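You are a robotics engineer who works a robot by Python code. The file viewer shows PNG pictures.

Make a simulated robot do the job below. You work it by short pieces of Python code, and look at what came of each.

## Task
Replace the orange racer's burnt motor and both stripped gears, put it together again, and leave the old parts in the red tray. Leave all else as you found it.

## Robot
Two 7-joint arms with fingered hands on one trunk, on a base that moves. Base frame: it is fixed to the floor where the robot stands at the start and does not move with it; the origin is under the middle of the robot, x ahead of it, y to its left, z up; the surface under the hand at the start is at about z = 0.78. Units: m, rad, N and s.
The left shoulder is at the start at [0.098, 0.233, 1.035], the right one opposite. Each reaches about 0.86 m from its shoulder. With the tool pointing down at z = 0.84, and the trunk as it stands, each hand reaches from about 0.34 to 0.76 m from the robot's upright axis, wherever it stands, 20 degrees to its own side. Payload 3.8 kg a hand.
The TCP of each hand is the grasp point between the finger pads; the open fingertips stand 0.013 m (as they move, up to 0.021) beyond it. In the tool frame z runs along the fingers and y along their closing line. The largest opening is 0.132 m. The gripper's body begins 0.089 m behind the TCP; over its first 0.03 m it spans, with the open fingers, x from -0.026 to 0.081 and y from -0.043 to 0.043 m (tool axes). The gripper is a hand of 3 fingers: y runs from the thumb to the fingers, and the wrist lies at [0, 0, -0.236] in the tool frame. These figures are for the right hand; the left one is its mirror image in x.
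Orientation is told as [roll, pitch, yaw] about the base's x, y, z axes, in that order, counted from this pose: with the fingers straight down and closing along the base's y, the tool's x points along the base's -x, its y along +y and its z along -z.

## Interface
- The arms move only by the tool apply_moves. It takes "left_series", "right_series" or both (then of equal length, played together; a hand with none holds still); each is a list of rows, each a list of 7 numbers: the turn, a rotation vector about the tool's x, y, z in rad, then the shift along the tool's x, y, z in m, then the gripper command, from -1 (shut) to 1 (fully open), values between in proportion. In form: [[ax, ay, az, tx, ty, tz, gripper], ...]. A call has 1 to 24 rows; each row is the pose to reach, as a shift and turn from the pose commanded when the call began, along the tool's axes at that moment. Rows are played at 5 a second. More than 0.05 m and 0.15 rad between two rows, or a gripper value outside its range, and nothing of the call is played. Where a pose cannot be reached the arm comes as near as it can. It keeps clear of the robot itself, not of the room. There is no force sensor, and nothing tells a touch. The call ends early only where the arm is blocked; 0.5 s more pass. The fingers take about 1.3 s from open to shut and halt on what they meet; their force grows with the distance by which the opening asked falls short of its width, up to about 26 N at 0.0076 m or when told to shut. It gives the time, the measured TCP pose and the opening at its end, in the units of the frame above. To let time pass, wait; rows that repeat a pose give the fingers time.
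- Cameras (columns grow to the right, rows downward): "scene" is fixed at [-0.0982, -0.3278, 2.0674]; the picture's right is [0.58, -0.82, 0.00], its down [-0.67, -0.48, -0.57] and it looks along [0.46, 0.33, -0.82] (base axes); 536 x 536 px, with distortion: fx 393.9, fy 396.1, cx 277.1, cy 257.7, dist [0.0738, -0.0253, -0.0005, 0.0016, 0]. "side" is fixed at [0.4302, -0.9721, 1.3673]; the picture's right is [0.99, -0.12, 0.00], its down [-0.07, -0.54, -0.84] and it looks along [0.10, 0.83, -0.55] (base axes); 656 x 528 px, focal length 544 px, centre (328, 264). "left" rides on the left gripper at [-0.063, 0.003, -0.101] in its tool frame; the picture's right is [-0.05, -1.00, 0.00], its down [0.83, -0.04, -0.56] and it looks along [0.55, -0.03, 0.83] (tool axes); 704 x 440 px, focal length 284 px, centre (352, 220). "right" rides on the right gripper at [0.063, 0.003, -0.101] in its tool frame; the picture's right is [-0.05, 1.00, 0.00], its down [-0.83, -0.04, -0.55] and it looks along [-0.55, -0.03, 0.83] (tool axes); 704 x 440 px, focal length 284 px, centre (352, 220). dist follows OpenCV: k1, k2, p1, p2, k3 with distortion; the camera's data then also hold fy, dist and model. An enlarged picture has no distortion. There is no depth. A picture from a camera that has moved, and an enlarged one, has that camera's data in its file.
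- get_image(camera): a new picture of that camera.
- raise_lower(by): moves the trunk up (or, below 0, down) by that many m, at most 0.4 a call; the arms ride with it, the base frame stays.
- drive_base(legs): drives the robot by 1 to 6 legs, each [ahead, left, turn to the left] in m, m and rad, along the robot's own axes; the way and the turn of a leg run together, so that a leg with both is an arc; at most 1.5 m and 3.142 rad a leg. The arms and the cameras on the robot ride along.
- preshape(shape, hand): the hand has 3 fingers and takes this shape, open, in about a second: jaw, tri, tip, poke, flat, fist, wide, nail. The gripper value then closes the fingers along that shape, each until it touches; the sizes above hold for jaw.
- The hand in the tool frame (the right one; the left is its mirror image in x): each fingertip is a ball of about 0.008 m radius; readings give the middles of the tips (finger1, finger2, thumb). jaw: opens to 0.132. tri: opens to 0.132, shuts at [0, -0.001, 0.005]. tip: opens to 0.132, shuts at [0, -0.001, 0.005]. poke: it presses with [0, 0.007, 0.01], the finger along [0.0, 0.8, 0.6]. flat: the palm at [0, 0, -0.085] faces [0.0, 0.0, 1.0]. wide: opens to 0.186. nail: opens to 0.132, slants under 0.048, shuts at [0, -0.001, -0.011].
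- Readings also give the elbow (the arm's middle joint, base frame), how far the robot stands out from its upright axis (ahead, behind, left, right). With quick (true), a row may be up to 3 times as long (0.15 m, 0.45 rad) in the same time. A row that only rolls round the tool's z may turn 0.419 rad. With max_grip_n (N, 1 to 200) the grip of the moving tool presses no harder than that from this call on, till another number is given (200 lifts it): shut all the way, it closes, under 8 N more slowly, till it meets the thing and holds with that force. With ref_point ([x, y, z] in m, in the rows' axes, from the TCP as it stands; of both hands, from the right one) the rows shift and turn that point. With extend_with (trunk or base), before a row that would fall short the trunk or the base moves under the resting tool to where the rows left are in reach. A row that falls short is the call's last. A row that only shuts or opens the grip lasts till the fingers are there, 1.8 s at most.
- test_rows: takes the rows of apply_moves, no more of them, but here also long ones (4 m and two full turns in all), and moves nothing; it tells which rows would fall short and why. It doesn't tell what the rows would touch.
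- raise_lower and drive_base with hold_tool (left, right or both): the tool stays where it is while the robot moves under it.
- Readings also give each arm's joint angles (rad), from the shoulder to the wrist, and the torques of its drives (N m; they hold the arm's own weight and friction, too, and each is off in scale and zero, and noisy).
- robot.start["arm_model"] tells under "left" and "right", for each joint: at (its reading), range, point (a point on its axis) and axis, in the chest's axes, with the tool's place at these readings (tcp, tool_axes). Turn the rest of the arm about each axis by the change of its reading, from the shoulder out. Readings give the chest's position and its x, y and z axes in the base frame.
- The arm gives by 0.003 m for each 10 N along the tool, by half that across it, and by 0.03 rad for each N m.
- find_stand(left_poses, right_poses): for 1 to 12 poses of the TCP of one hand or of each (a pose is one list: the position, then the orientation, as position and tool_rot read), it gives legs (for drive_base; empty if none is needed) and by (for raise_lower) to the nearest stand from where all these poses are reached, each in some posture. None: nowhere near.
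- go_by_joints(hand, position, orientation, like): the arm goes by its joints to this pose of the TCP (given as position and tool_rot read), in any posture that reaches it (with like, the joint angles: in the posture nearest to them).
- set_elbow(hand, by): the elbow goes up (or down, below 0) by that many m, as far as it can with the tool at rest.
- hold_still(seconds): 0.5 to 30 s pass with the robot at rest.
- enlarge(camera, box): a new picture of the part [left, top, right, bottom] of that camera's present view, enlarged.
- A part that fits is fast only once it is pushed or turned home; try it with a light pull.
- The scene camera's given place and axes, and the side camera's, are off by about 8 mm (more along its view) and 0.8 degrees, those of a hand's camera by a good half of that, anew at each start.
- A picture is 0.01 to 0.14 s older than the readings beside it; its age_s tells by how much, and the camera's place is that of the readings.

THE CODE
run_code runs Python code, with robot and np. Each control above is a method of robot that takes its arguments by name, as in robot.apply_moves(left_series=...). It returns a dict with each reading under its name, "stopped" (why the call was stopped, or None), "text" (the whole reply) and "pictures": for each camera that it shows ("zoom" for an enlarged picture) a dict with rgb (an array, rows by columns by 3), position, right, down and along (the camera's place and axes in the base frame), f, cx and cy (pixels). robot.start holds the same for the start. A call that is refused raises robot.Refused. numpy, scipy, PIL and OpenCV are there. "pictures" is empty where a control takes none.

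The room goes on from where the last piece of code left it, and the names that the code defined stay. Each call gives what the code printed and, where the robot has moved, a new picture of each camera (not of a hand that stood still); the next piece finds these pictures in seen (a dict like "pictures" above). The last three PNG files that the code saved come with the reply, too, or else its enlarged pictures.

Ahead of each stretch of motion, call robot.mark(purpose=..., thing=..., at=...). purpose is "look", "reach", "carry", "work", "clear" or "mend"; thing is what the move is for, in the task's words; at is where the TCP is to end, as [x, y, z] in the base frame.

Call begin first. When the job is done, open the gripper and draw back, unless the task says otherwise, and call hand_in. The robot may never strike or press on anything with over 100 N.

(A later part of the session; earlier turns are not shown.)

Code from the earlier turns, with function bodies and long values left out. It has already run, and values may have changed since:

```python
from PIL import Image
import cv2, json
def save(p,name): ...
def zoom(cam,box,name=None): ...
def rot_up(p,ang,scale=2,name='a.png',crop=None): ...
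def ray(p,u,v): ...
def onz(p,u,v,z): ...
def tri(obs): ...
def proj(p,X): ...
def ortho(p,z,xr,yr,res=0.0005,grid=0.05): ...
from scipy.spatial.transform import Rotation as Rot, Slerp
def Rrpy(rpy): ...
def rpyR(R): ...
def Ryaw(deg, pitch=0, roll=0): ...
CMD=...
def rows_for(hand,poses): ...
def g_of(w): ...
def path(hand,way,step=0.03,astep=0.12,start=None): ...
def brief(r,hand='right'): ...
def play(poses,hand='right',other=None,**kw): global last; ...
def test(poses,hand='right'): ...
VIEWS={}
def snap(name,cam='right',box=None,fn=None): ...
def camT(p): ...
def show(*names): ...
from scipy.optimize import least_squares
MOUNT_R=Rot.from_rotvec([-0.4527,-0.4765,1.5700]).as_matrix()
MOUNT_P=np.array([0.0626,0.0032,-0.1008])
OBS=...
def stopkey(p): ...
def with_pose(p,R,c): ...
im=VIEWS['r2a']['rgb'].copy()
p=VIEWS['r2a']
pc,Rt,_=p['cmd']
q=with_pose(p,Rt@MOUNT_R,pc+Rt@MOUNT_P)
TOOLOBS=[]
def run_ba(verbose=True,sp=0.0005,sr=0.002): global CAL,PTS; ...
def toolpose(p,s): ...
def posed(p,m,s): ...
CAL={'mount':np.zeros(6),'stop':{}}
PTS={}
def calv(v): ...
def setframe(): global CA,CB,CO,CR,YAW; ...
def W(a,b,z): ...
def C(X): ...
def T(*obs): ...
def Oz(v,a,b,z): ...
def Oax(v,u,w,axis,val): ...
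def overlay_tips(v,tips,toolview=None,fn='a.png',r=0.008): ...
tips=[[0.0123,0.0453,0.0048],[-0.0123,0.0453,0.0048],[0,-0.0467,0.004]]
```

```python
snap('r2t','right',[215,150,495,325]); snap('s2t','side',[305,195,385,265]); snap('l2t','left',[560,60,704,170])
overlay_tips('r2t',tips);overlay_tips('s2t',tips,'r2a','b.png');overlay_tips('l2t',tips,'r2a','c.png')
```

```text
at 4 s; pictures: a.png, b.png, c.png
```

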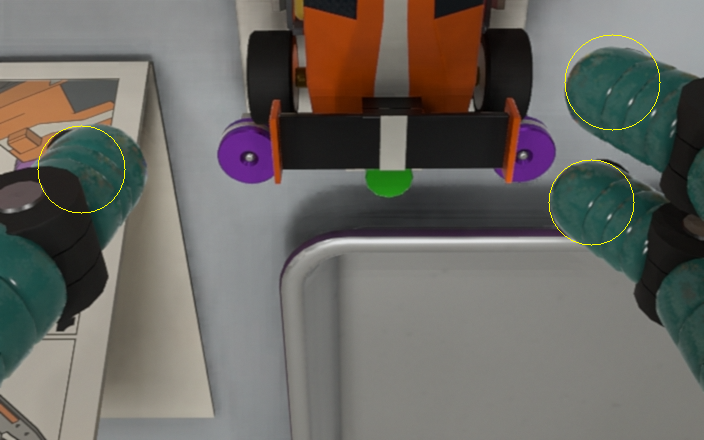

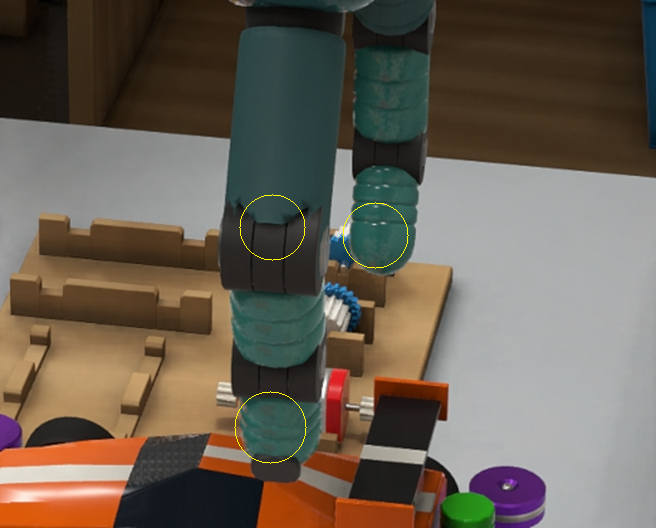

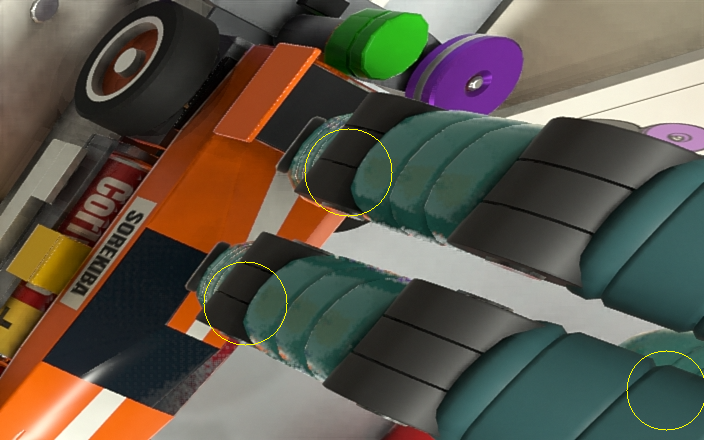

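```python
f1,f2,th=[np.array(t) for t in tips]
TOOLOBS=[('r2t',f1,612,91,3,'r2a'),('r2t',f2,591,203,3,'r2a'),('r2t',th,98,173,4,'r2a'),('s2t',f2,384,242,1.5,'r2a'),('s2t',th,280,432,1.5,'r2a'),('l2t',f2,335,160,4,'r2a'),('l2t',f1,235,286,4,'r2a')]
run_ba(1); setframe(); print(CO,YAW)
for n in PTS: print(n,C(PTS[n]),end='; ')
print()
print('wingR top rear',T(('r2a',251,271),('s2a',485,222),('r1f',202,346)))
print('wingL top rear',T(('r2a',521,271),('s2a',513,125),('l2a',421,244),('r1f',462,369)))
print('wingL bot',Oax('l2a',385,239,1,28),Oax('l2a',319,325,1,28),'R bot',Oax('s2a',424,247,1,-28),Oax('s2a',484,252,1,-28),Oax('s2a',424,218,1,-28))
print('cap top',T(('s2a',529,222),('l2a',496,241),('c2a',384,154)))
overlay_tips('r2t',tips);overlay_tips('s2t',tips,'r2a','b.png');overlay_tips('l2t',tips,'r2a','c.png')
```

```text
cost 24.58282200207398 mount rot mrad [ 4.6663  0.8948 -0.3774] mm [ 6.7323 -0.3279 -3.9425]
left [0.6009 0.0663 1.1129] [-0.4 -4.  -3.3  4.1 -3.2  5.1]
left [0.601  0.0665 1.1128] [-1.8 -3.2 -1.9  4.2 -1.6 -1.8]
right [ 0.2792 -0.2723  1.0837] [-0.1 -0.4  0.4  0.1  0.  -0.1]
right [ 0.389  -0.1778  1.0507] [ 0.4  1.8  0.2 -0.5  0.2  0.1]
right [ 0.4907 -0.1477  1.005 ] [-1.4 -0.8 -0.3  0.3 -0.2 -0.1]
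scene () [15.3 -6.   1.7  0.2 -4.8  1.6]
side () [13.  -0.4  4.3  2.3 -2.2 -1. ]
sheetBL [ 0.5627 -0.2446  0.7812] [('r1c', [-2.0, -3.0])]
[ 0.5305 -0.1504  0.78  ] -17.511763408203688
FL [-66.2  39.8  53.7]; FR [-66.3 -39.8  53. ]; RL [66.4 40.1 53.1]; RR [ 66.1 -40.1  52.2]; scrFR [-50.4 -36.7   7.1]; scrRR [ 49.7 -36.3   6.1]; holeFL [-67.1  18.2  43.7]; holeFR [-65.8 -16.8  38.9]; plFR [-85.4 -47.    3.3]; plFL [-85.7  47.3   3.3]; plRR [ 82.8 -47.7   7.3]; bFL [ 27.1 233.1   6. ]; bFR [ 26.8 108.8   5.2]; bNL [-95.6 233.6   3.9]; bNR [-96.  110.5   1.6]; winFL [-19.8  20.8  69.2]; winFR [-19.7 -20.7  68.6]; winRR [13.8 -8.6 77.9]; winRL [13.8  8.9 78.2]; sheetBL [ 59.  -80.2   1.2]; c11 [ 60.1 -88.4  12.1]; pin1 [-20.6 130.4  17.2]; pin2 [ 19.3 130.5  16.7]; c12 [  59.7 -247.6   12.3]; c11b [  59.8 -167.4   12.2]; c11c [100.2 -88.6  88.8]; c11d [ 102.6 -167.6   87.2]; 
wingR top rear (array([ 51.7, -27.7,  87.3]), [0.3, 0.2, 0.1])
wingL top rear (array([52.1, 27.9, 87.6]), [0.3, 0.2, 0.6, 0.4])
wingL bot [52.4 28.  78.4] [34.6 28.  78.1] R bot [ 34.2 -28.   76.9] [ 51.9 -28.   77.3] [ 34.1 -28.   86.8]
cap top (array([61.6, -0.4, 71.3]), [0.4, 0.3, 0.4])
at 4 s; pictures: a.png, b.png, c.png
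```

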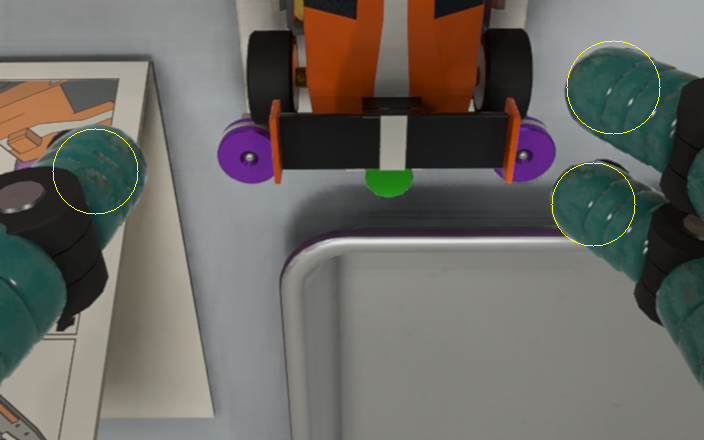

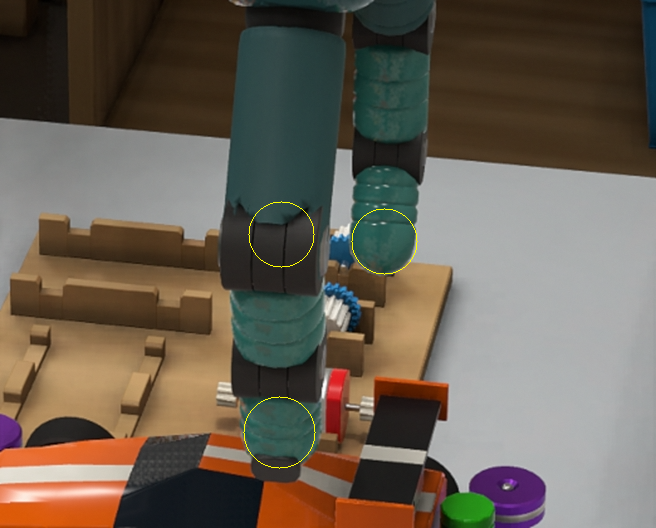

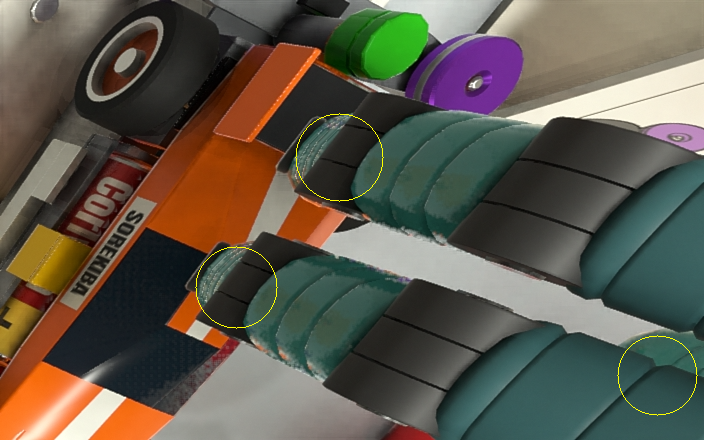

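```python
LEVEL=[('FL','FR'),('RL','RR'),('FL','RL'),('scrFR','scrRR'),('pin1','pin2'),('c11','c12'),('winFL','winFR')]
import inspect
def run_ba(verbose=True,sp=0.0005,sr=0.002):
    global CAL,PTS
    names=list(OBS); ni={n:i for i,n in enumerate(names)}
    used=set(v for n in names for v,_,_ in OBS[n])|set(t[0] for t in TOOLOBS)|set(t[5] for t in TOOLOBS)
    stops=sorted(set(stopkey(VIEWS[v]) for v in used),key=str)
    si={s:i for i,s in enumerate(stops)}
    X0=np.array([PTS[n] if n in PTS else tri([(calv(v),a,b) for v,a,b in OBS[n]])[0] for n in names])
    ns=len(stops)
    x0=np.r_[CAL['mount'],np.concatenate([CAL['stop'].get(s,np.zeros(6)) for s in stops]),X0.ravel()]
    byview={}
    for j,n in enumerate(names):
        for v,a,b in OBS[n]: byview.setdefault(v,[]).append((j,a,b))
    byview={v:(np.array([o[0] for o in l]),np.array([o[1:] for o in l],float)) for v,l in byview.items()}
    def unpack(x): return x[:6],x[6:6+6*ns].reshape(ns,6),x[6+6*ns:].reshape(-1,3)
    def f(x):
        m,S,X=unpack(x); res=[]
        for v,(js,uv) in byview.items():
            p=VIEWS[v]; q=posed(p,m,S[si[stopkey(p)]])
            res.append(((proj(q,X[js])-uv)/1.5).ravel())
        for v,t,a,b,sg,sv in TOOLOBS:
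            p=VIEWS[v]; q=posed(p,m,S[si[stopkey(p)]]); pt,Rt=toolpose(VIEWS[sv],S[si[stopkey(VIEWS[sv])]])
            res.append((proj(q,pt+Rt@t)-[a,b])/sg)
        res.append(m/np.r_[[0.006]*3,[0.004]*3])
        res.append(np.array([(X[ni[a],2]-X[ni[b],2])/0.0002 for a,b in LEVEL]))
        for s,i in si.items():
            res.append(S[i]/(np.r_[[sr]*3,[sp]*3] if s[0]=='right' else np.r_[[0.012]*3,[0.008]*3]))
        return np.concatenate(res)
    sol=least_squares(f,x0,x_scale=0.001,loss='soft_l1',f_scale=2.0)
    m,S,X=unpack(sol.x)
    CAL={'mount':m,'stop':{**CAL['stop'],**{s:S[i] for s,i in si.items()}}}; PTS=dict(zip(names,X))
    if verbose:
        print('cost',sol.cost,'mount rot mrad',m[:3]*1000,'mm',m[3:]*1000)
        for s,i in si.items(): print(s[0],s[1:] and np.array(s[1:]),np.round(S[i]*1000,1))
        for n in names:
            e=[(v,np.round(proj(calv(v),PTS[n])-[a,b],0).tolist()) for v,a,b in OBS[n] if np.linalg.norm(proj(calv(v),PTS[n])-[a,b])>3]
            if verbose>1 or e: print(n,C(PTS[n]),e)
run_ba(1); setframe(); print(CO,YAW)
for n in PTS: print(n,C(PTS[n]),end='; ')
def orthoC(v,z,ar,br,res=0.5,grid=20,fn=None):
    p=calv(v)
    A,B=np.meshgrid(np.arange(ar[1],ar[0],-res),np.arange(br[1],br[0],-res),indexing='ij')
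    X=CO+np.stack([A,B,np.full_like(A,z)],-1)@CR.T/1000
    uv=proj(p,X).astype(np.float32)
    im=np.ascontiguousarray(cv2.remap(p['rgb'],uv[...,0]-0.5,uv[...,1]-0.5,cv2.INTER_CUBIC))
    if grid:
        ov=im.copy()
        for x in np.arange(np.ceil(ar[0]/grid)*grid,ar[1],grid):
            r=int(round((ar[1]-x)/res)); cv2.line(ov,(0,r),(im.shape[1],r),(0,255,255),1)
        for y in np.arange(np.ceil(br[0]/grid)*grid,br[1],grid):
            c=int(round((br[1]-y)/res)); cv2.line(ov,(c,0),(c,im.shape[0]),(0,255,255),1)
        im=cv2.addWeighted(im,0.7,ov,0.3,0)
        for x in np.arange(np.ceil(ar[0]/grid)*grid,ar[1],grid):
            cv2.putText(im,'%g'%x,(2,int((ar[1]-x)/res)-2),0,0.4,(255,0,255))
        for y in np.arange(np.ceil(br[0]/grid)*grid,br[1],grid):
            cv2.putText(im,'%g'%y,(int((br[1]-y)/res)+2,12),0,0.4,(255,0,255))
    if fn: Image.fromarray(im).save(fn)
    return im
snap('c2map','scene',[250,220,480,450])
orthoC('c2map',1.5,(-160,200),(-400,330),0.6,50,'a.png');
orthoC('r1full',1.5,(-160,100),(-400,330),0.6,50,'b.png');
```

```text
cost 27.14757437913758 mount rot mrad [ 7.1618 -1.8708 -1.2543] mm [ 6.966  -0.1808 -3.7619]
left [0.6009 0.0663 1.1129] [-6.6 -4.9 -3.1  4.1 -1.6  4. ]
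left [0.601  0.0665 1.1128] [-2.1 -3.5 -1.7  4.4 -2.1 -2.1]
right [ 0.2792 -0.2723  1.0837] [-0.1 -0.3  0.4  0.   0.  -0.1]
right [ 0.389  -0.1778  1.0507] [ 0.1  1.6  0.4 -0.5  0.2  0.1]
right [ 0.4907 -0.1477  1.005 ] [-1.8 -1.  -0.4  0.5 -0.2 -0. ]
scene () [13.  -7.3  2.9 -0.7 -3.   0.8]
side () [ 9.4 -3.   4.6  1.5  0.1  1.2]
sheetBL [ 59.5 -80.4   1.8] [('r1c', [-2.0, -3.0])]
[ 0.5307 -0.1507  0.78  ] -17.47703618134116
FL [-66.1  39.9  53.1]; FR [-66.3 -39.9  53. ]; RL [66.5 40.1 53. ]; RR [ 66.  -40.1  52.9]; scrFR [-50.3 -36.4   6.7]; scrRR [ 49.8 -36.5   6.7]; holeFL [-67.   18.1  43.5]; holeFR [-65.8 -17.   39.1]; plFR [-85.2 -47.2   3.3]; plFL [-85.5  47.1   3. ]; plRR [ 82.8 -47.8   8.1]; bFL [ 27.3 232.9   5.5]; bFR [ 27.  108.6   4.9]; bNL [-95.6 233.4   3.1]; bNR [-95.9 110.3   1.1]; winFL [-19.8  20.8  68.8]; winFR [-19.7 -20.7  68.7]; winRR [13.8 -8.6 78. ]; winRL [13.7  8.9 78.3]; sheetBL [ 59.1 -80.3   1.8]; c11 [ 60.  -88.4  13. ]; pin1 [-20.4 130.4  16.5]; pin2 [ 19.4 130.4  16.4]; c12 [  59.9 -247.8   13. ]; c11b [  59.9 -167.4   12.9]; c11c [100.1 -88.5  89.5]; c11d [ 102.5 -167.5   88.1];
at 4 s; pictures: a.png, b.png
```

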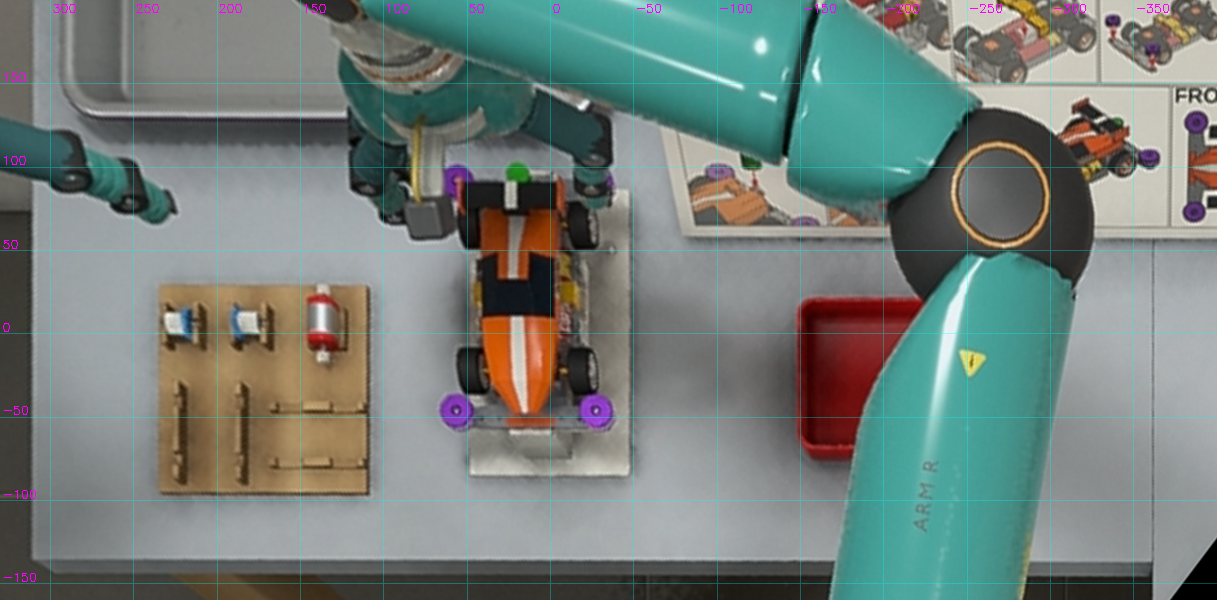

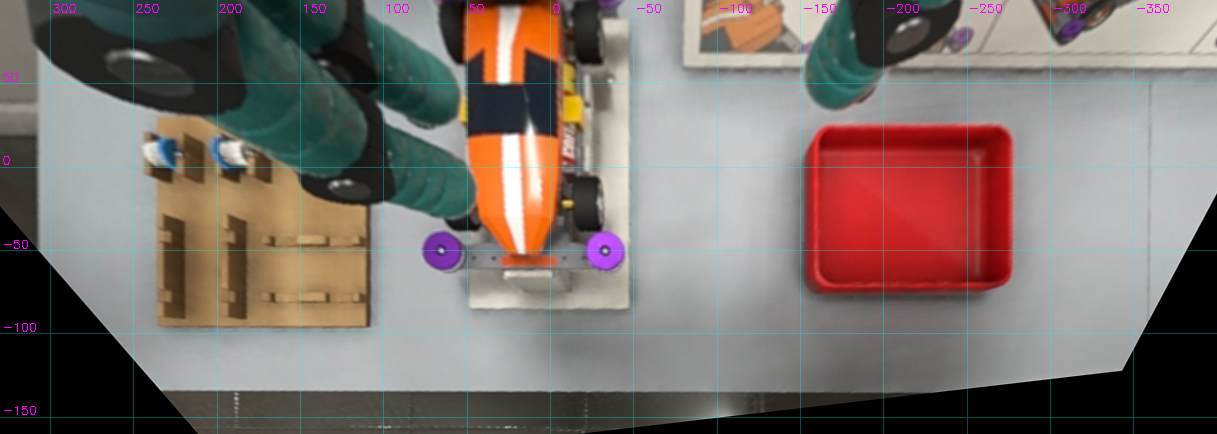

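```python
RB=Ryaw(YAW); RA=Ryaw(YAW+90)
def resample(hand,way,n):
    p,R,g=CMD[hand]; p1,R1,g1=way; rv=Rot.from_matrix(R.T@R1).as_rotvec()
    s=np.arange(1,n+1)/n; s=0.5*s+0.5*(3*s**2-2*s**3)
    return [(p+(np.array(p1)-p)*t,R@Rot.from_rotvec(rv*t).as_matrix(),g+(g1-g)*t) for t in s]
lp=resample('left',(W(-20,365,200),Ryaw(YAW+90),1.0),12)
test(lp,'left')
rp=path('right',[(W(43,0,108),RB,g_of(0.072),0.006),(W(43,0,87),RB,g_of(0.072),0.004)])
print(len(rp))
```

```text
every row is in reach
left fingertips at the last pose, as now bent (base frame): [[0.554, 0.237, 0.975], [0.547, 0.214, 0.975], [0.693, 0.181, 0.976]]
11
at 4 s; pictures: scene, side
```

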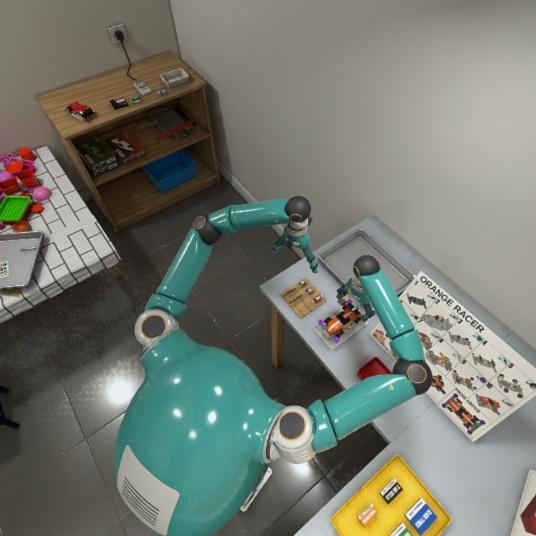

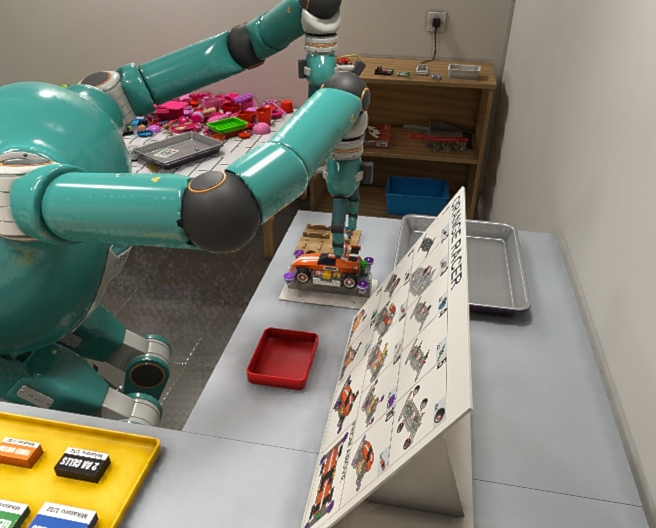

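```python
lp=resample('left',(W(-20,365,200),Ryaw(YAW+90),1.0),11)
robot.mark(purpose='reach',thing="racer's rear wing",at=W(43,0,87).tolist())
r=play(rp,other=lp); brief(r,'left'); print(r['right_fingertips'])
TB=[215,110,495,285]
snap('r3t','right',TB,'a.png'); snap('s3t','side',[310,205,390,285],'b.png')
```

```text
t 6.6 right pos [ 0.5715 -0.1637  0.8668] err mm [-0.3 -0.1 -0.2] rot err mrad [3. 1. 0.] w 0.072 stopped None
t 6.6 left pos [0.6226 0.2025 0.9795] err mm [ 1.3 -1.  -0.5] rot err mrad [-3.  2. -3.] w 0.132 stopped None
[[0.0121, 0.0435, 0.0052], [-0.0124, 0.0446, 0.0052], [-0.0003, -0.045, 0.0044]]
at 7 s; pictures: scene, right, left, side, a.png, b.png
```

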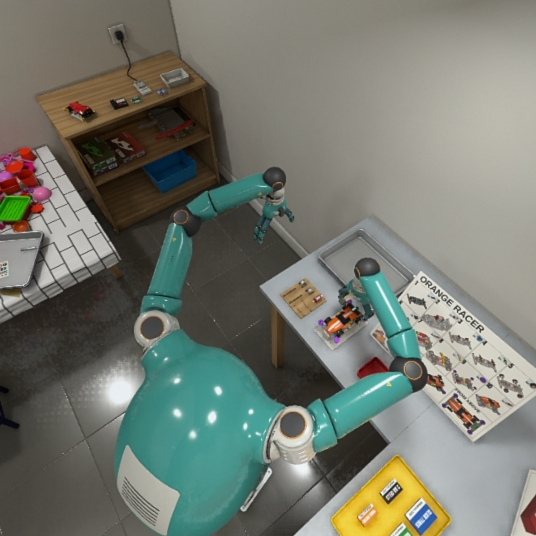

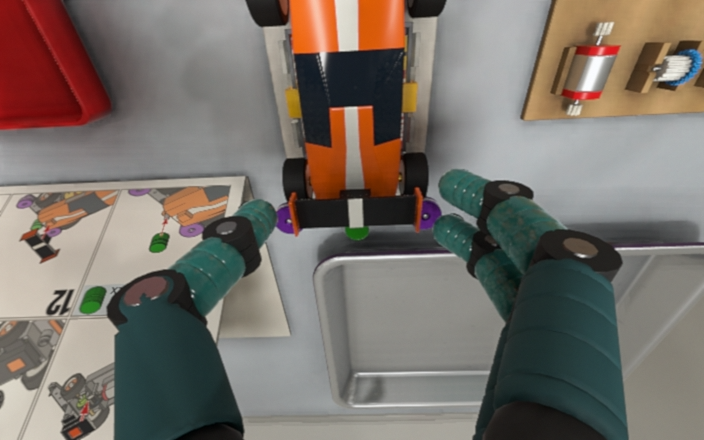

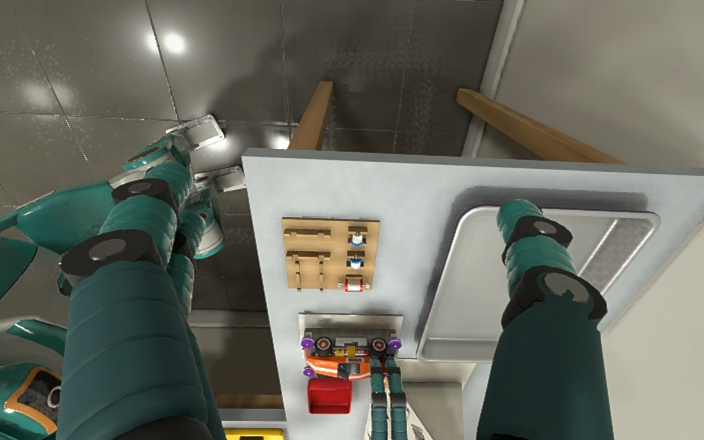

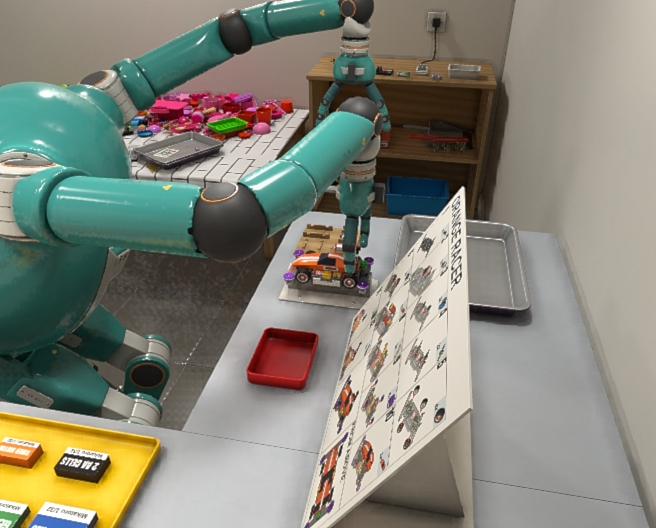

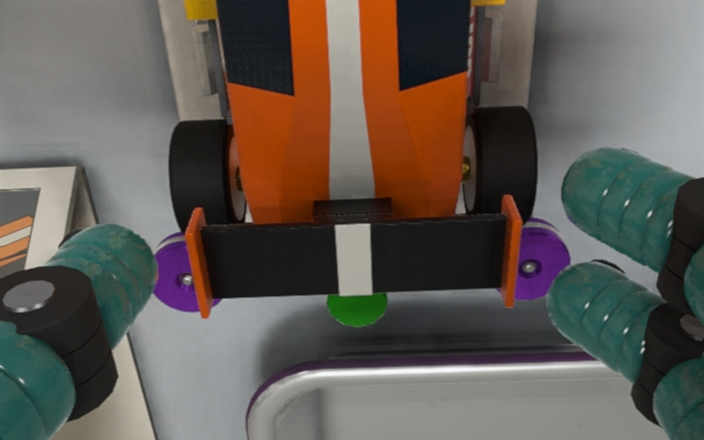

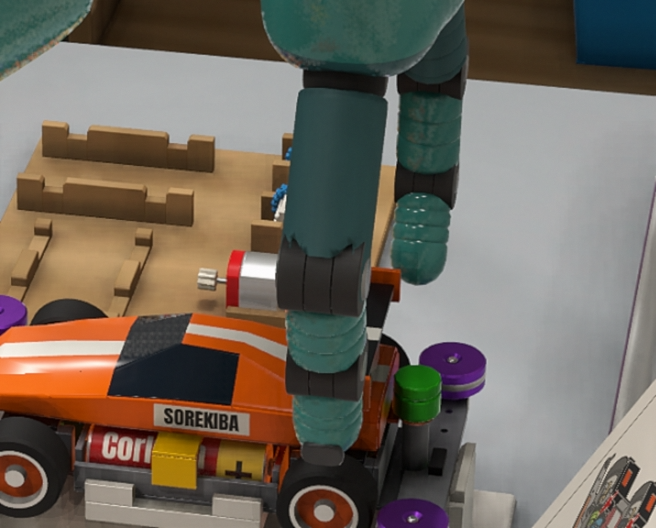

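```python
def locate(obs,verbose=True,sp=0.0007,sr=0.003):
    """obs: (view,X world or name,u,v) all of one stop"""
    p=VIEWS[obs[0][0]]; key=stopkey(p)
    sg=np.r_[[sr]*3,[sp]*3] if p['cam']=='right' else np.r_[[0.012]*3,[0.008]*3]
    XS=[PTS[o[1]] if isinstance(o[1],str) else o[1] for o in obs]
    def f(s): return np.concatenate([(proj(posed(VIEWS[v],CAL['mount'],s),X)-[a,b])/1.2 for (v,_,a,b),X in zip(obs,XS)]+[s/sg])
    sol=least_squares(f,np.zeros(6),x_scale=0.001); CAL['stop'][key]=sol.x
    if verbose:
        print('rot mrad (car axes)',np.round(sol.x[:3]@CR*1000,1),'shift mm',np.round(sol.x[3:]@CR*1000,2),'res px',np.round(sol.fun[:-6]*1.2,0))
        if p['cam']=='right': print(' TCP',C(p['cmd'][0]+sol.x[3:]))
    return sol.x
snap('r3u','right',[215,0,495,175],'c.png')
locate([('r3t','RR',187,280),('r3t','RL',529,267),('r3t','winRR',294,96),('r3t','winRL',399,91)])
tips=[[0.0123,0.044,0.005],[-0.0123,0.044,0.005],[0,-0.045,0.0042]]
overlay_tips('r3t',tips); overlay_tips('s3t',tips,'r3t','b.png')
snap('l3a','left',[290,300,420,400],'c.png')
```

```text
rot mrad (car axes) [ 1.3 -0.9 -0.8] shift mm [ 0.02 -0.36  0.59] res px [ 0. -0.  0.  1. -1. -0.  0. -0.]
 TCP [43.  -0.4 87.6]
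at 7 s; pictures: a.png, b.png, c.png
```

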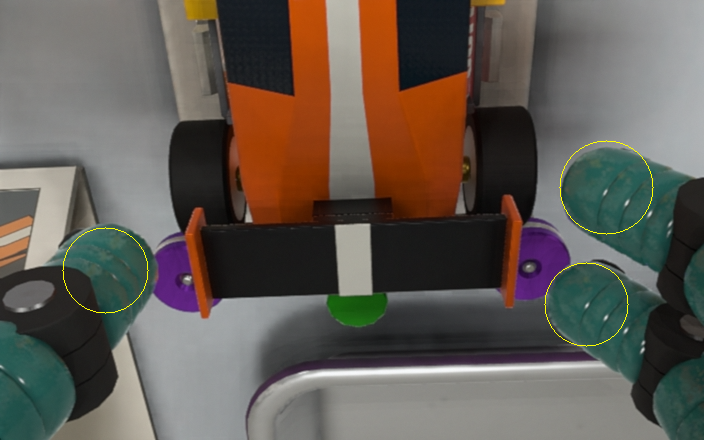

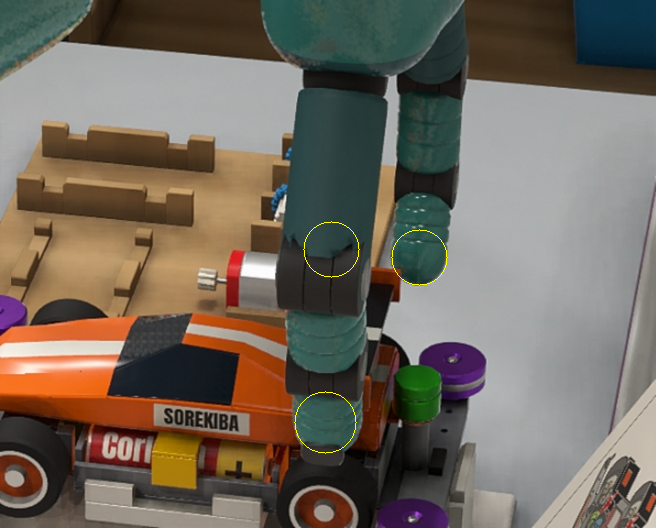

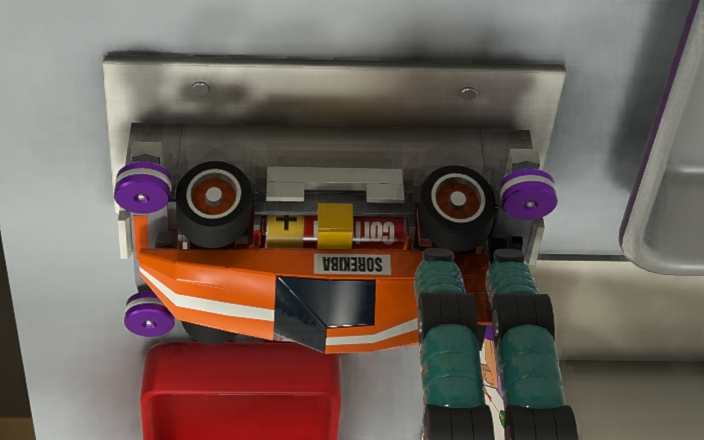

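```python
def grip(g,n=None):
    p,R,_=CMD['right']
    kw={'max_grip_n':n} if n else {}
    r=play([(p,R,g)],**kw); print(r['right_fingertips'],r['right_joint torques']); return r
r=grip(-1,15)
snap('r4t','right',TB,'a.png'); snap('s4t','side',[310,205,390,285],'b.png')
```

```text
t 7.9 right pos [ 0.5716 -0.1638  0.8671] err mm [-0.2 -0.2  0.1] rot err mrad [3. 1. 0.] w 0.052 stopped None
[[0.0125, 0.0336, 0.005], [-0.0122, 0.0343, 0.0046], [0.0001, -0.0352, 0.0041]] [11.21, 3.51, 5.21, 0.04, 0.05, 0.06, 0.0]
at 8 s; pictures: scene, right, side, a.png, b.png
```

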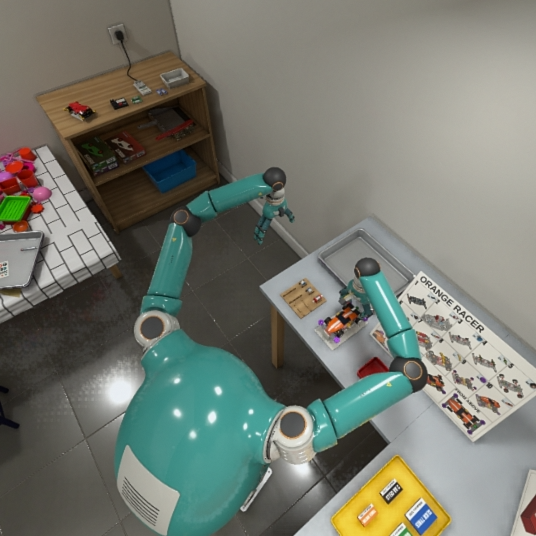

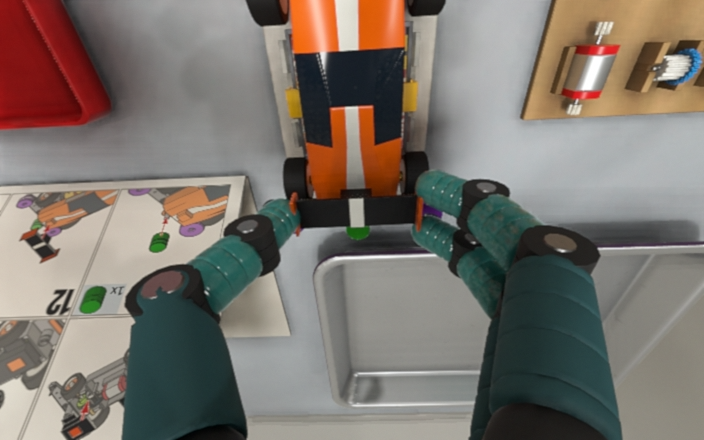

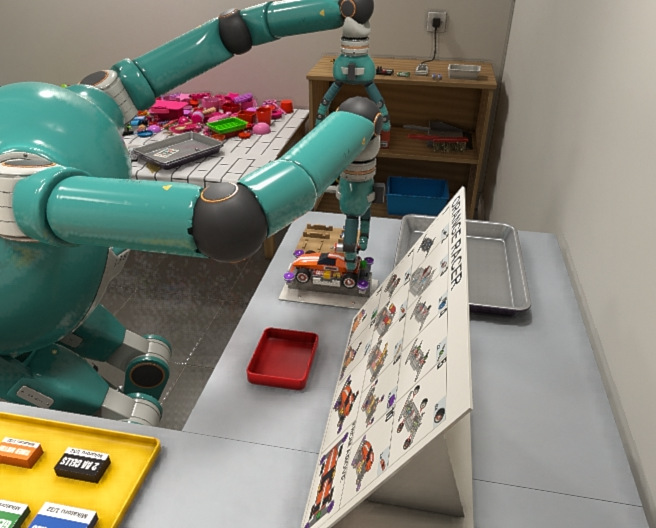

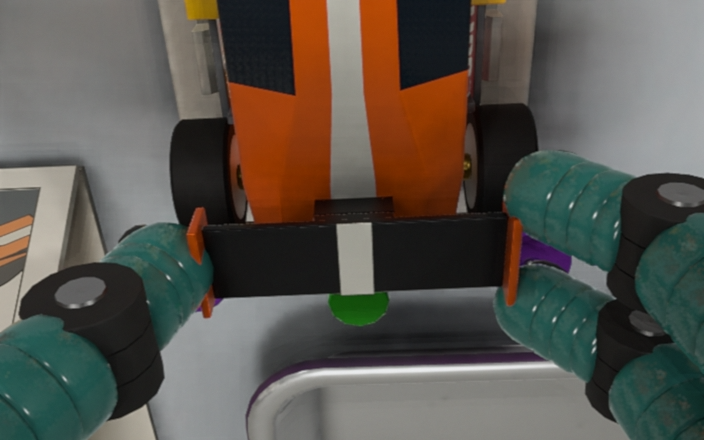

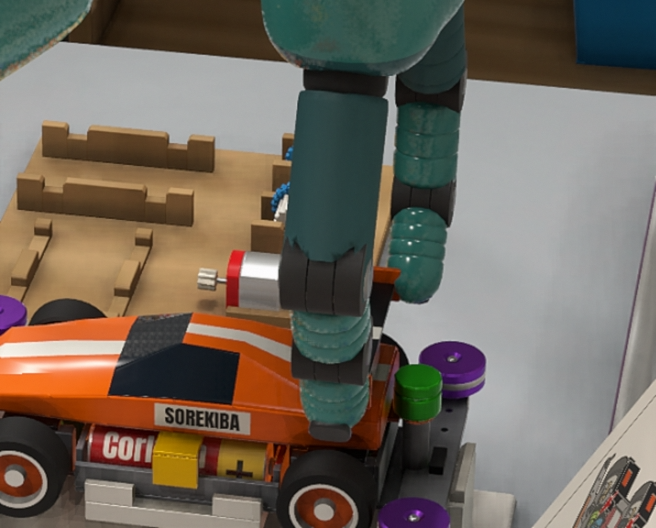

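```python
robot.mark(purpose='work',thing="racer's rear wing",at=W(43,0,112).tolist())
r=play(path('right',[(W(43,0,97),RB,-1,0.002),(W(43,0,112),RB,-1,0.005)]))
print(r['right_joint torques'])
snap('r5t','right',TB,'a.png'); snap('s5t','side',[310,205,390,285],'b.png'); snap('l5','left',[290,300,420,400],'c.png')
```

```text
t 10.1 right pos [ 0.5707 -0.1639  0.8932] err mm [-1.1 -0.3  1.2] rot err mrad [ 2. -1.  0.] w 0.0515 stopped None
[12.03, 2.86, 5.57, -0.91, 0.1, -0.1, 0.0]
at 10 s; pictures: scene, right, side, a.png, b.png, c.png
```

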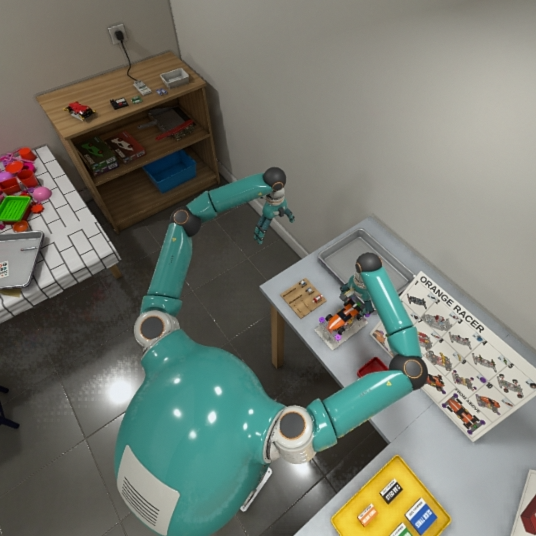

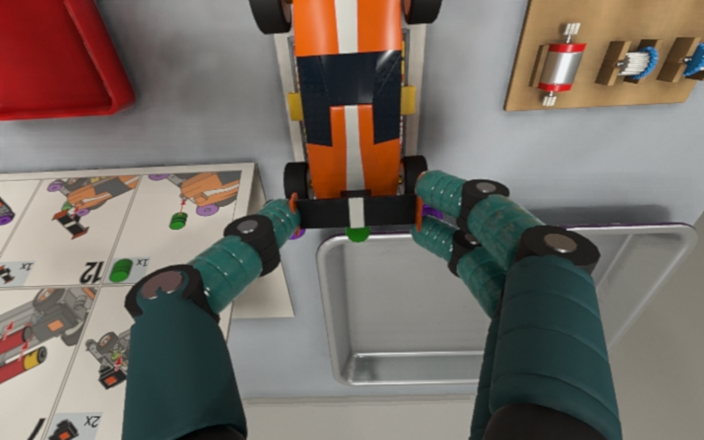

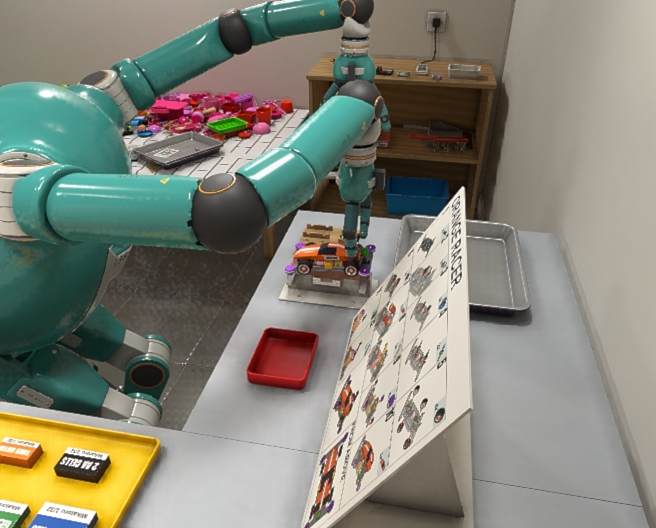

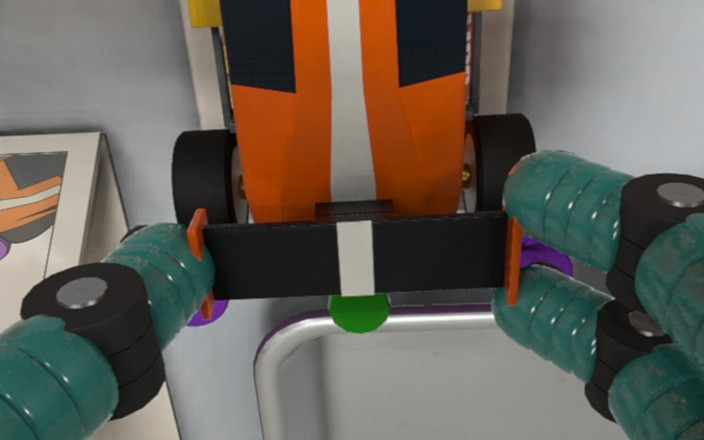

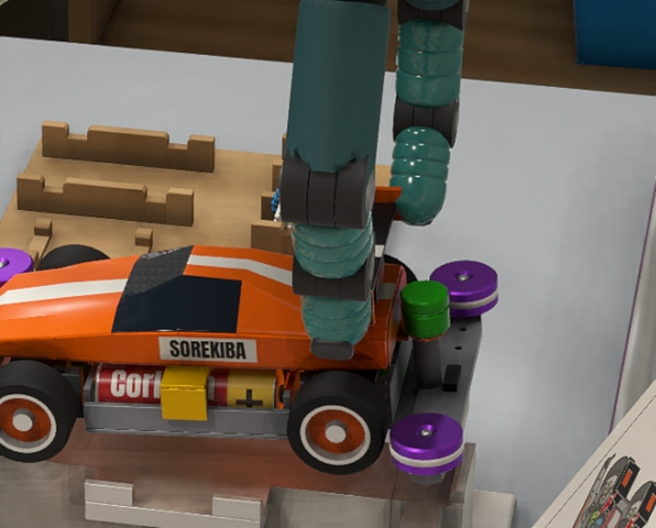

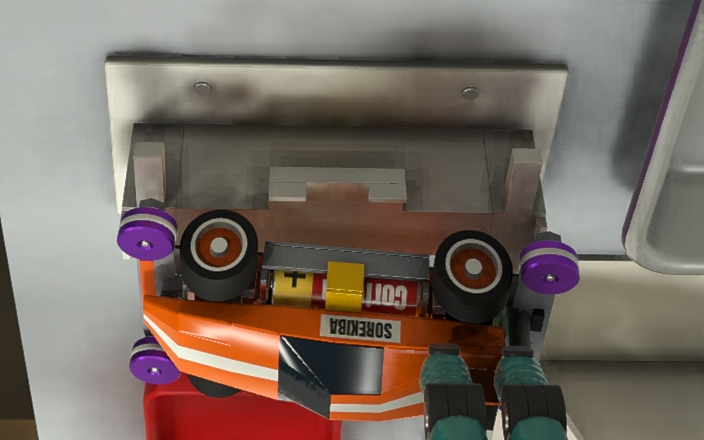

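```python
snap('s5a','side',[275,215,385,303],'a.png')
print(T(('l3a',201,88),('l2b',163,160)),T(('l3a',469,93),('l2a',153,203)))
PTS['scrFL']=tri([(calv('l2b'),163,160)]*1+[(calv('l2b'),163,160)])[0] if False else onz(calv('l2b'),163,160,0.78+0.0067)
PTS['scrRL']=onz(calv('l2a'),153,203,0.78+0.0067); print(C(PTS['scrFL']),C(PTS['scrRL']))
locate([('l3a','FL',142,198),('l3a','FR',149,322),('l3a','RL',530,203),('l3a','scrFL',201,88),('l3a','scrRL',469,93),('l3a','winFL',275,276)])
snap('c5a','scene',[300,275,380,355],'b.png')
```

```text
(array([-51.2,  40. ,  12.5]), [2.2, 2.2]) (array([47.4, 38.7, 10.4]), [2.5, 2.5])
[-50.   37.1   6.7] [50.4 36.8  6.7]
rot mrad (car axes) [  3.1 -13.8  -2.8] shift mm [1.41 4.51 1.71] res px [-1. -0.  1.  0. -0.  1. -1. -0. -0.  0.  1. -0.]
at 10 s; pictures: a.png, b.png
```

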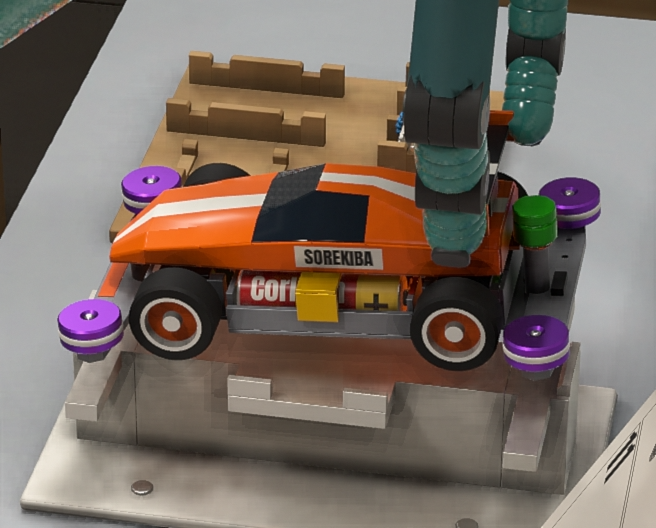

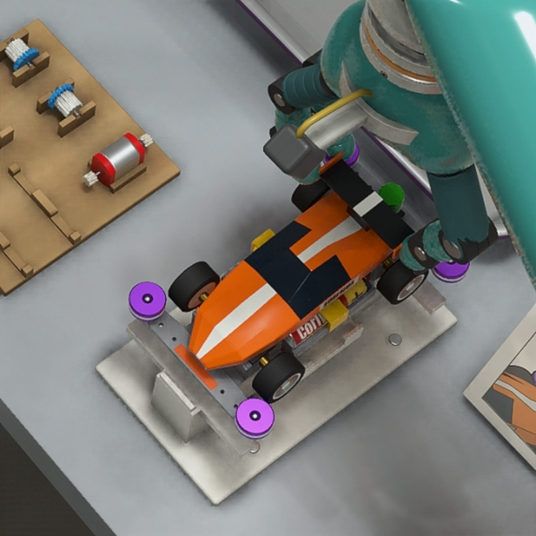

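```python
def fit_rigid(obs,center,sr=0.1,st=0.05,verbose=True):
    """obs: (view, X0 world, u, v). returns rotvec(world), shift about center"""
    def f(x):
        R=Rot.from_rotvec(x[:3]).as_matrix()
        return np.concatenate([(proj(calv(v),center+x[3:]+R@((PTS[X] if isinstance(X,str) else X)-center))-[a,b])/1.2 for v,X,a,b in obs]+[x[:3]/sr,x[3:]/st])
    sol=least_squares(f,np.zeros(6),x_scale=0.001)
    if verbose: print('rot deg (a,b,z)',np.round(np.degrees(sol.x[:3]@CR),2),'shift mm',np.round(sol.x[3:]@CR*1000,2),'res',np.round(sol.fun[:-6]*1.2,0))
    return sol.x
# the left camera shifted a hair with the trunk: relocate on the fixed screws
k3=CAL['stop'][stopkey(VIEWS['l3a'])]
def relocate_left(v,obs,ref='l3a'):
    """start from the calibrated pose of ref; adjust a little"""
    p=VIEWS[v]; q=calv(ref); Rr,cr=camT(q); Rg,cg=camT(p)
    s0=np.r_[Rot.from_matrix(Rr@Rg.T).as_rotvec(),cr-cg]
    def f(s): return np.concatenate([(proj(posed(p,None,s),PTS[X] if isinstance(X,str) else X)-[a,b])/1.0 for X,a,b in obs]+[(s-s0)/np.r_[[0.002]*3,[0.0006]*3]])
    sol=least_squares(f,s0,x_scale=0.001); CAL['stop'][stopkey(p)]=sol.x; print('left res',np.round(sol.fun[:-6],0))
relocate_left('l5',[('scrFL',203,88),('scrRL',471,93)])
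x=fit_rigid([('s5a','FL',151,180),('s5a','FR',90,317),('s5a','RL',570,191),('s5a','RR',536,333),('c5a','FL',147,298),('c5a','FR',255,416),('l5','FL',145,244),('l5','FR',155,370),('l5','RL',551,279)],W(43,0,82))
```

```text
left res [-0. -0.  0.  0.]
rot deg (a,b,z) [-0.02 -4.48  0.48] shift mm [ 0.09  0.46 24.95] res [-0.  0. -1. -1.  1.  0.  0. -0.  1.  1. -1. -1.  0.  1.  0. -1. -1.  0.]
at 10 s; pictures: none, as the robot has not moved
```

```python
def corrected(x,center,dz=0.0):
    """hand pose that undoes the rigid offset x (about center), dz mm above"""
    p,R,g=CMD['right']; Ri=Rot.from_rotvec(-x[:3]).as_matrix()
    return center+Ri@(p-center-x[3:])+np.array([0,0,dz/1000]),Ri@R
pw,Rw=corrected(x,W(43,0,82),11); print(C(pw),np.degrees(rpyR(Rw)))
robot.mark(purpose='mend',thing='orange racer, back into its stand',at=(pw-[0,0,0.011]).tolist())
r=play(path('right',[(pw,Rw,-1,0.003)]))
snap('s6a','side',[275,215,385,303],'a.png');snap('l6','left',[290,300,420,400],'b.png');snap('c6a','scene',[300,275,380,355],'c.png')
```

```text
[43.3 -0.5 98. ] [ -0.0012   4.4772 -17.9547]
t 11.4 right pos [ 0.5721 -0.1623  0.8784] err mm [0.2 1.8 0.4] rot err mrad [ 2. -5.  3.] w 0.0515 stopped None
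at 12 s; pictures: scene, right, side, a.png, b.png, c.png
```

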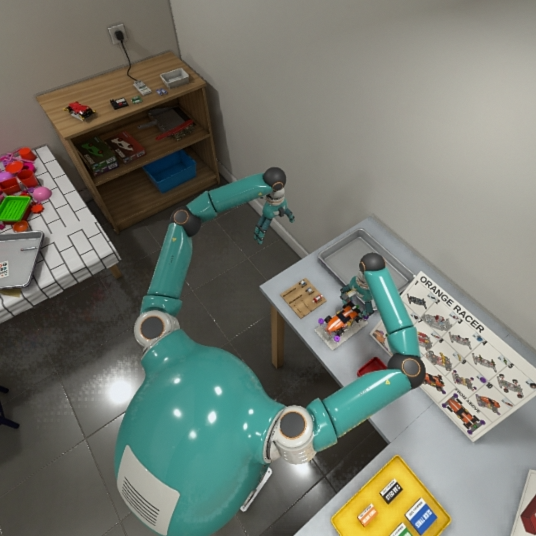

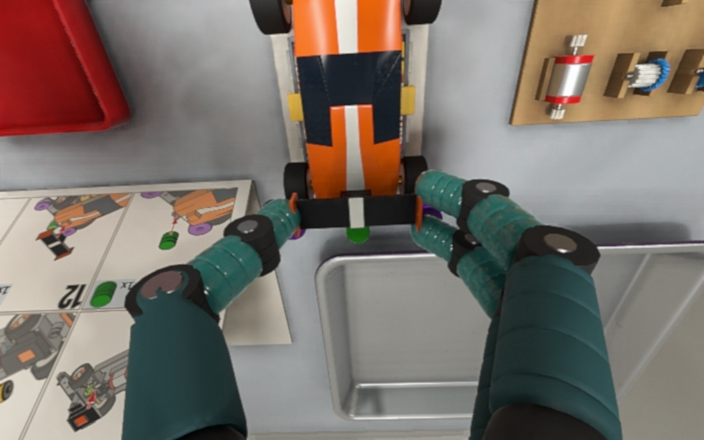

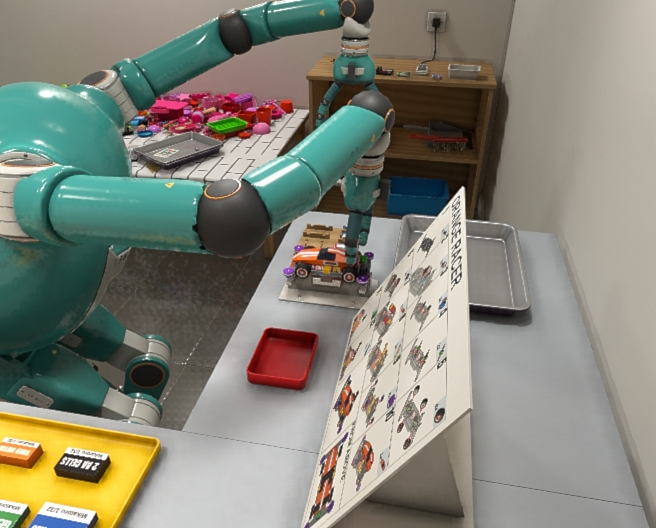

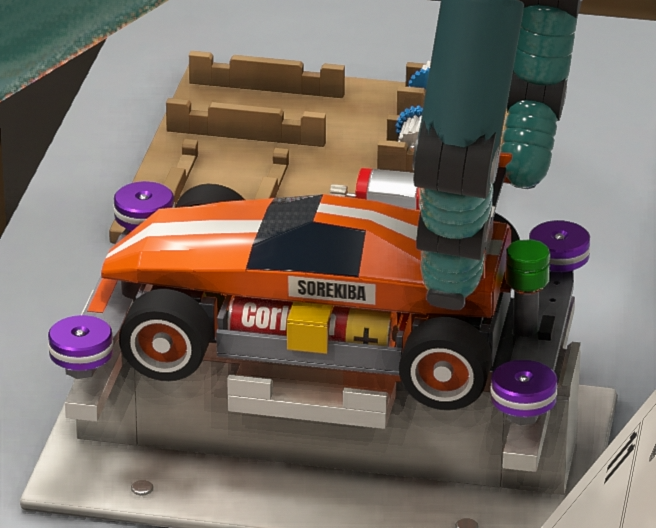

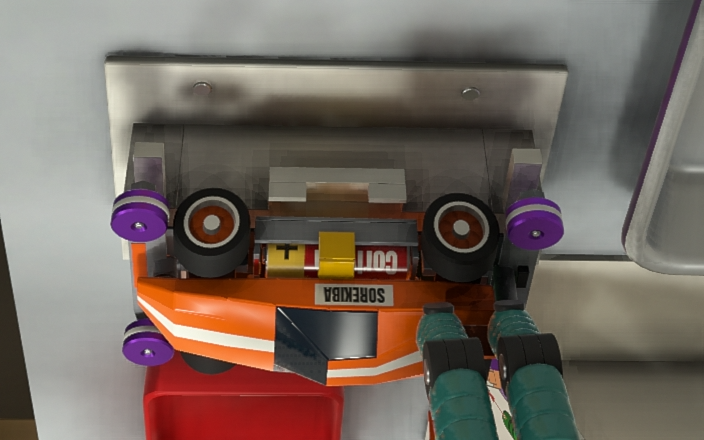

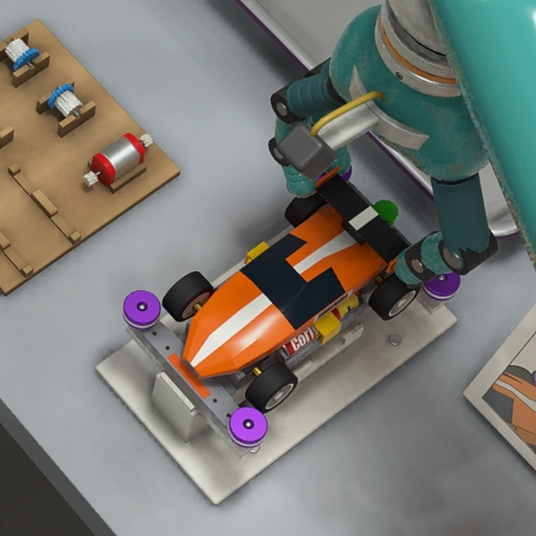

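```python
relocate_left('l6',[('scrFL',203,88),('scrRL',471,93)])
x=fit_rigid([('s6a','FL',143,195),('s6a','FR',80,334),('s6a','RL',560,235),('s6a','RR',524,378),('c6a','FL',141,307),('c6a','FR',248,424),('l6','FL',138,225),('l6','FR',146,351),('l6','RL',537,232)],W(0,0,45))
```

```text
left res [-0. -0.  0.  0.]
rot deg (a,b,z) [ 0.04 -0.31  0.21] shift mm [-0.42  0.31 10.48] res [-1.  1. -0. -2.  0.  0.  0.  0.  1. -0. -1. -0.  1.  1.  2. -1. -2.  1.]
at 12 s; pictures: none, as the robot has not moved
```

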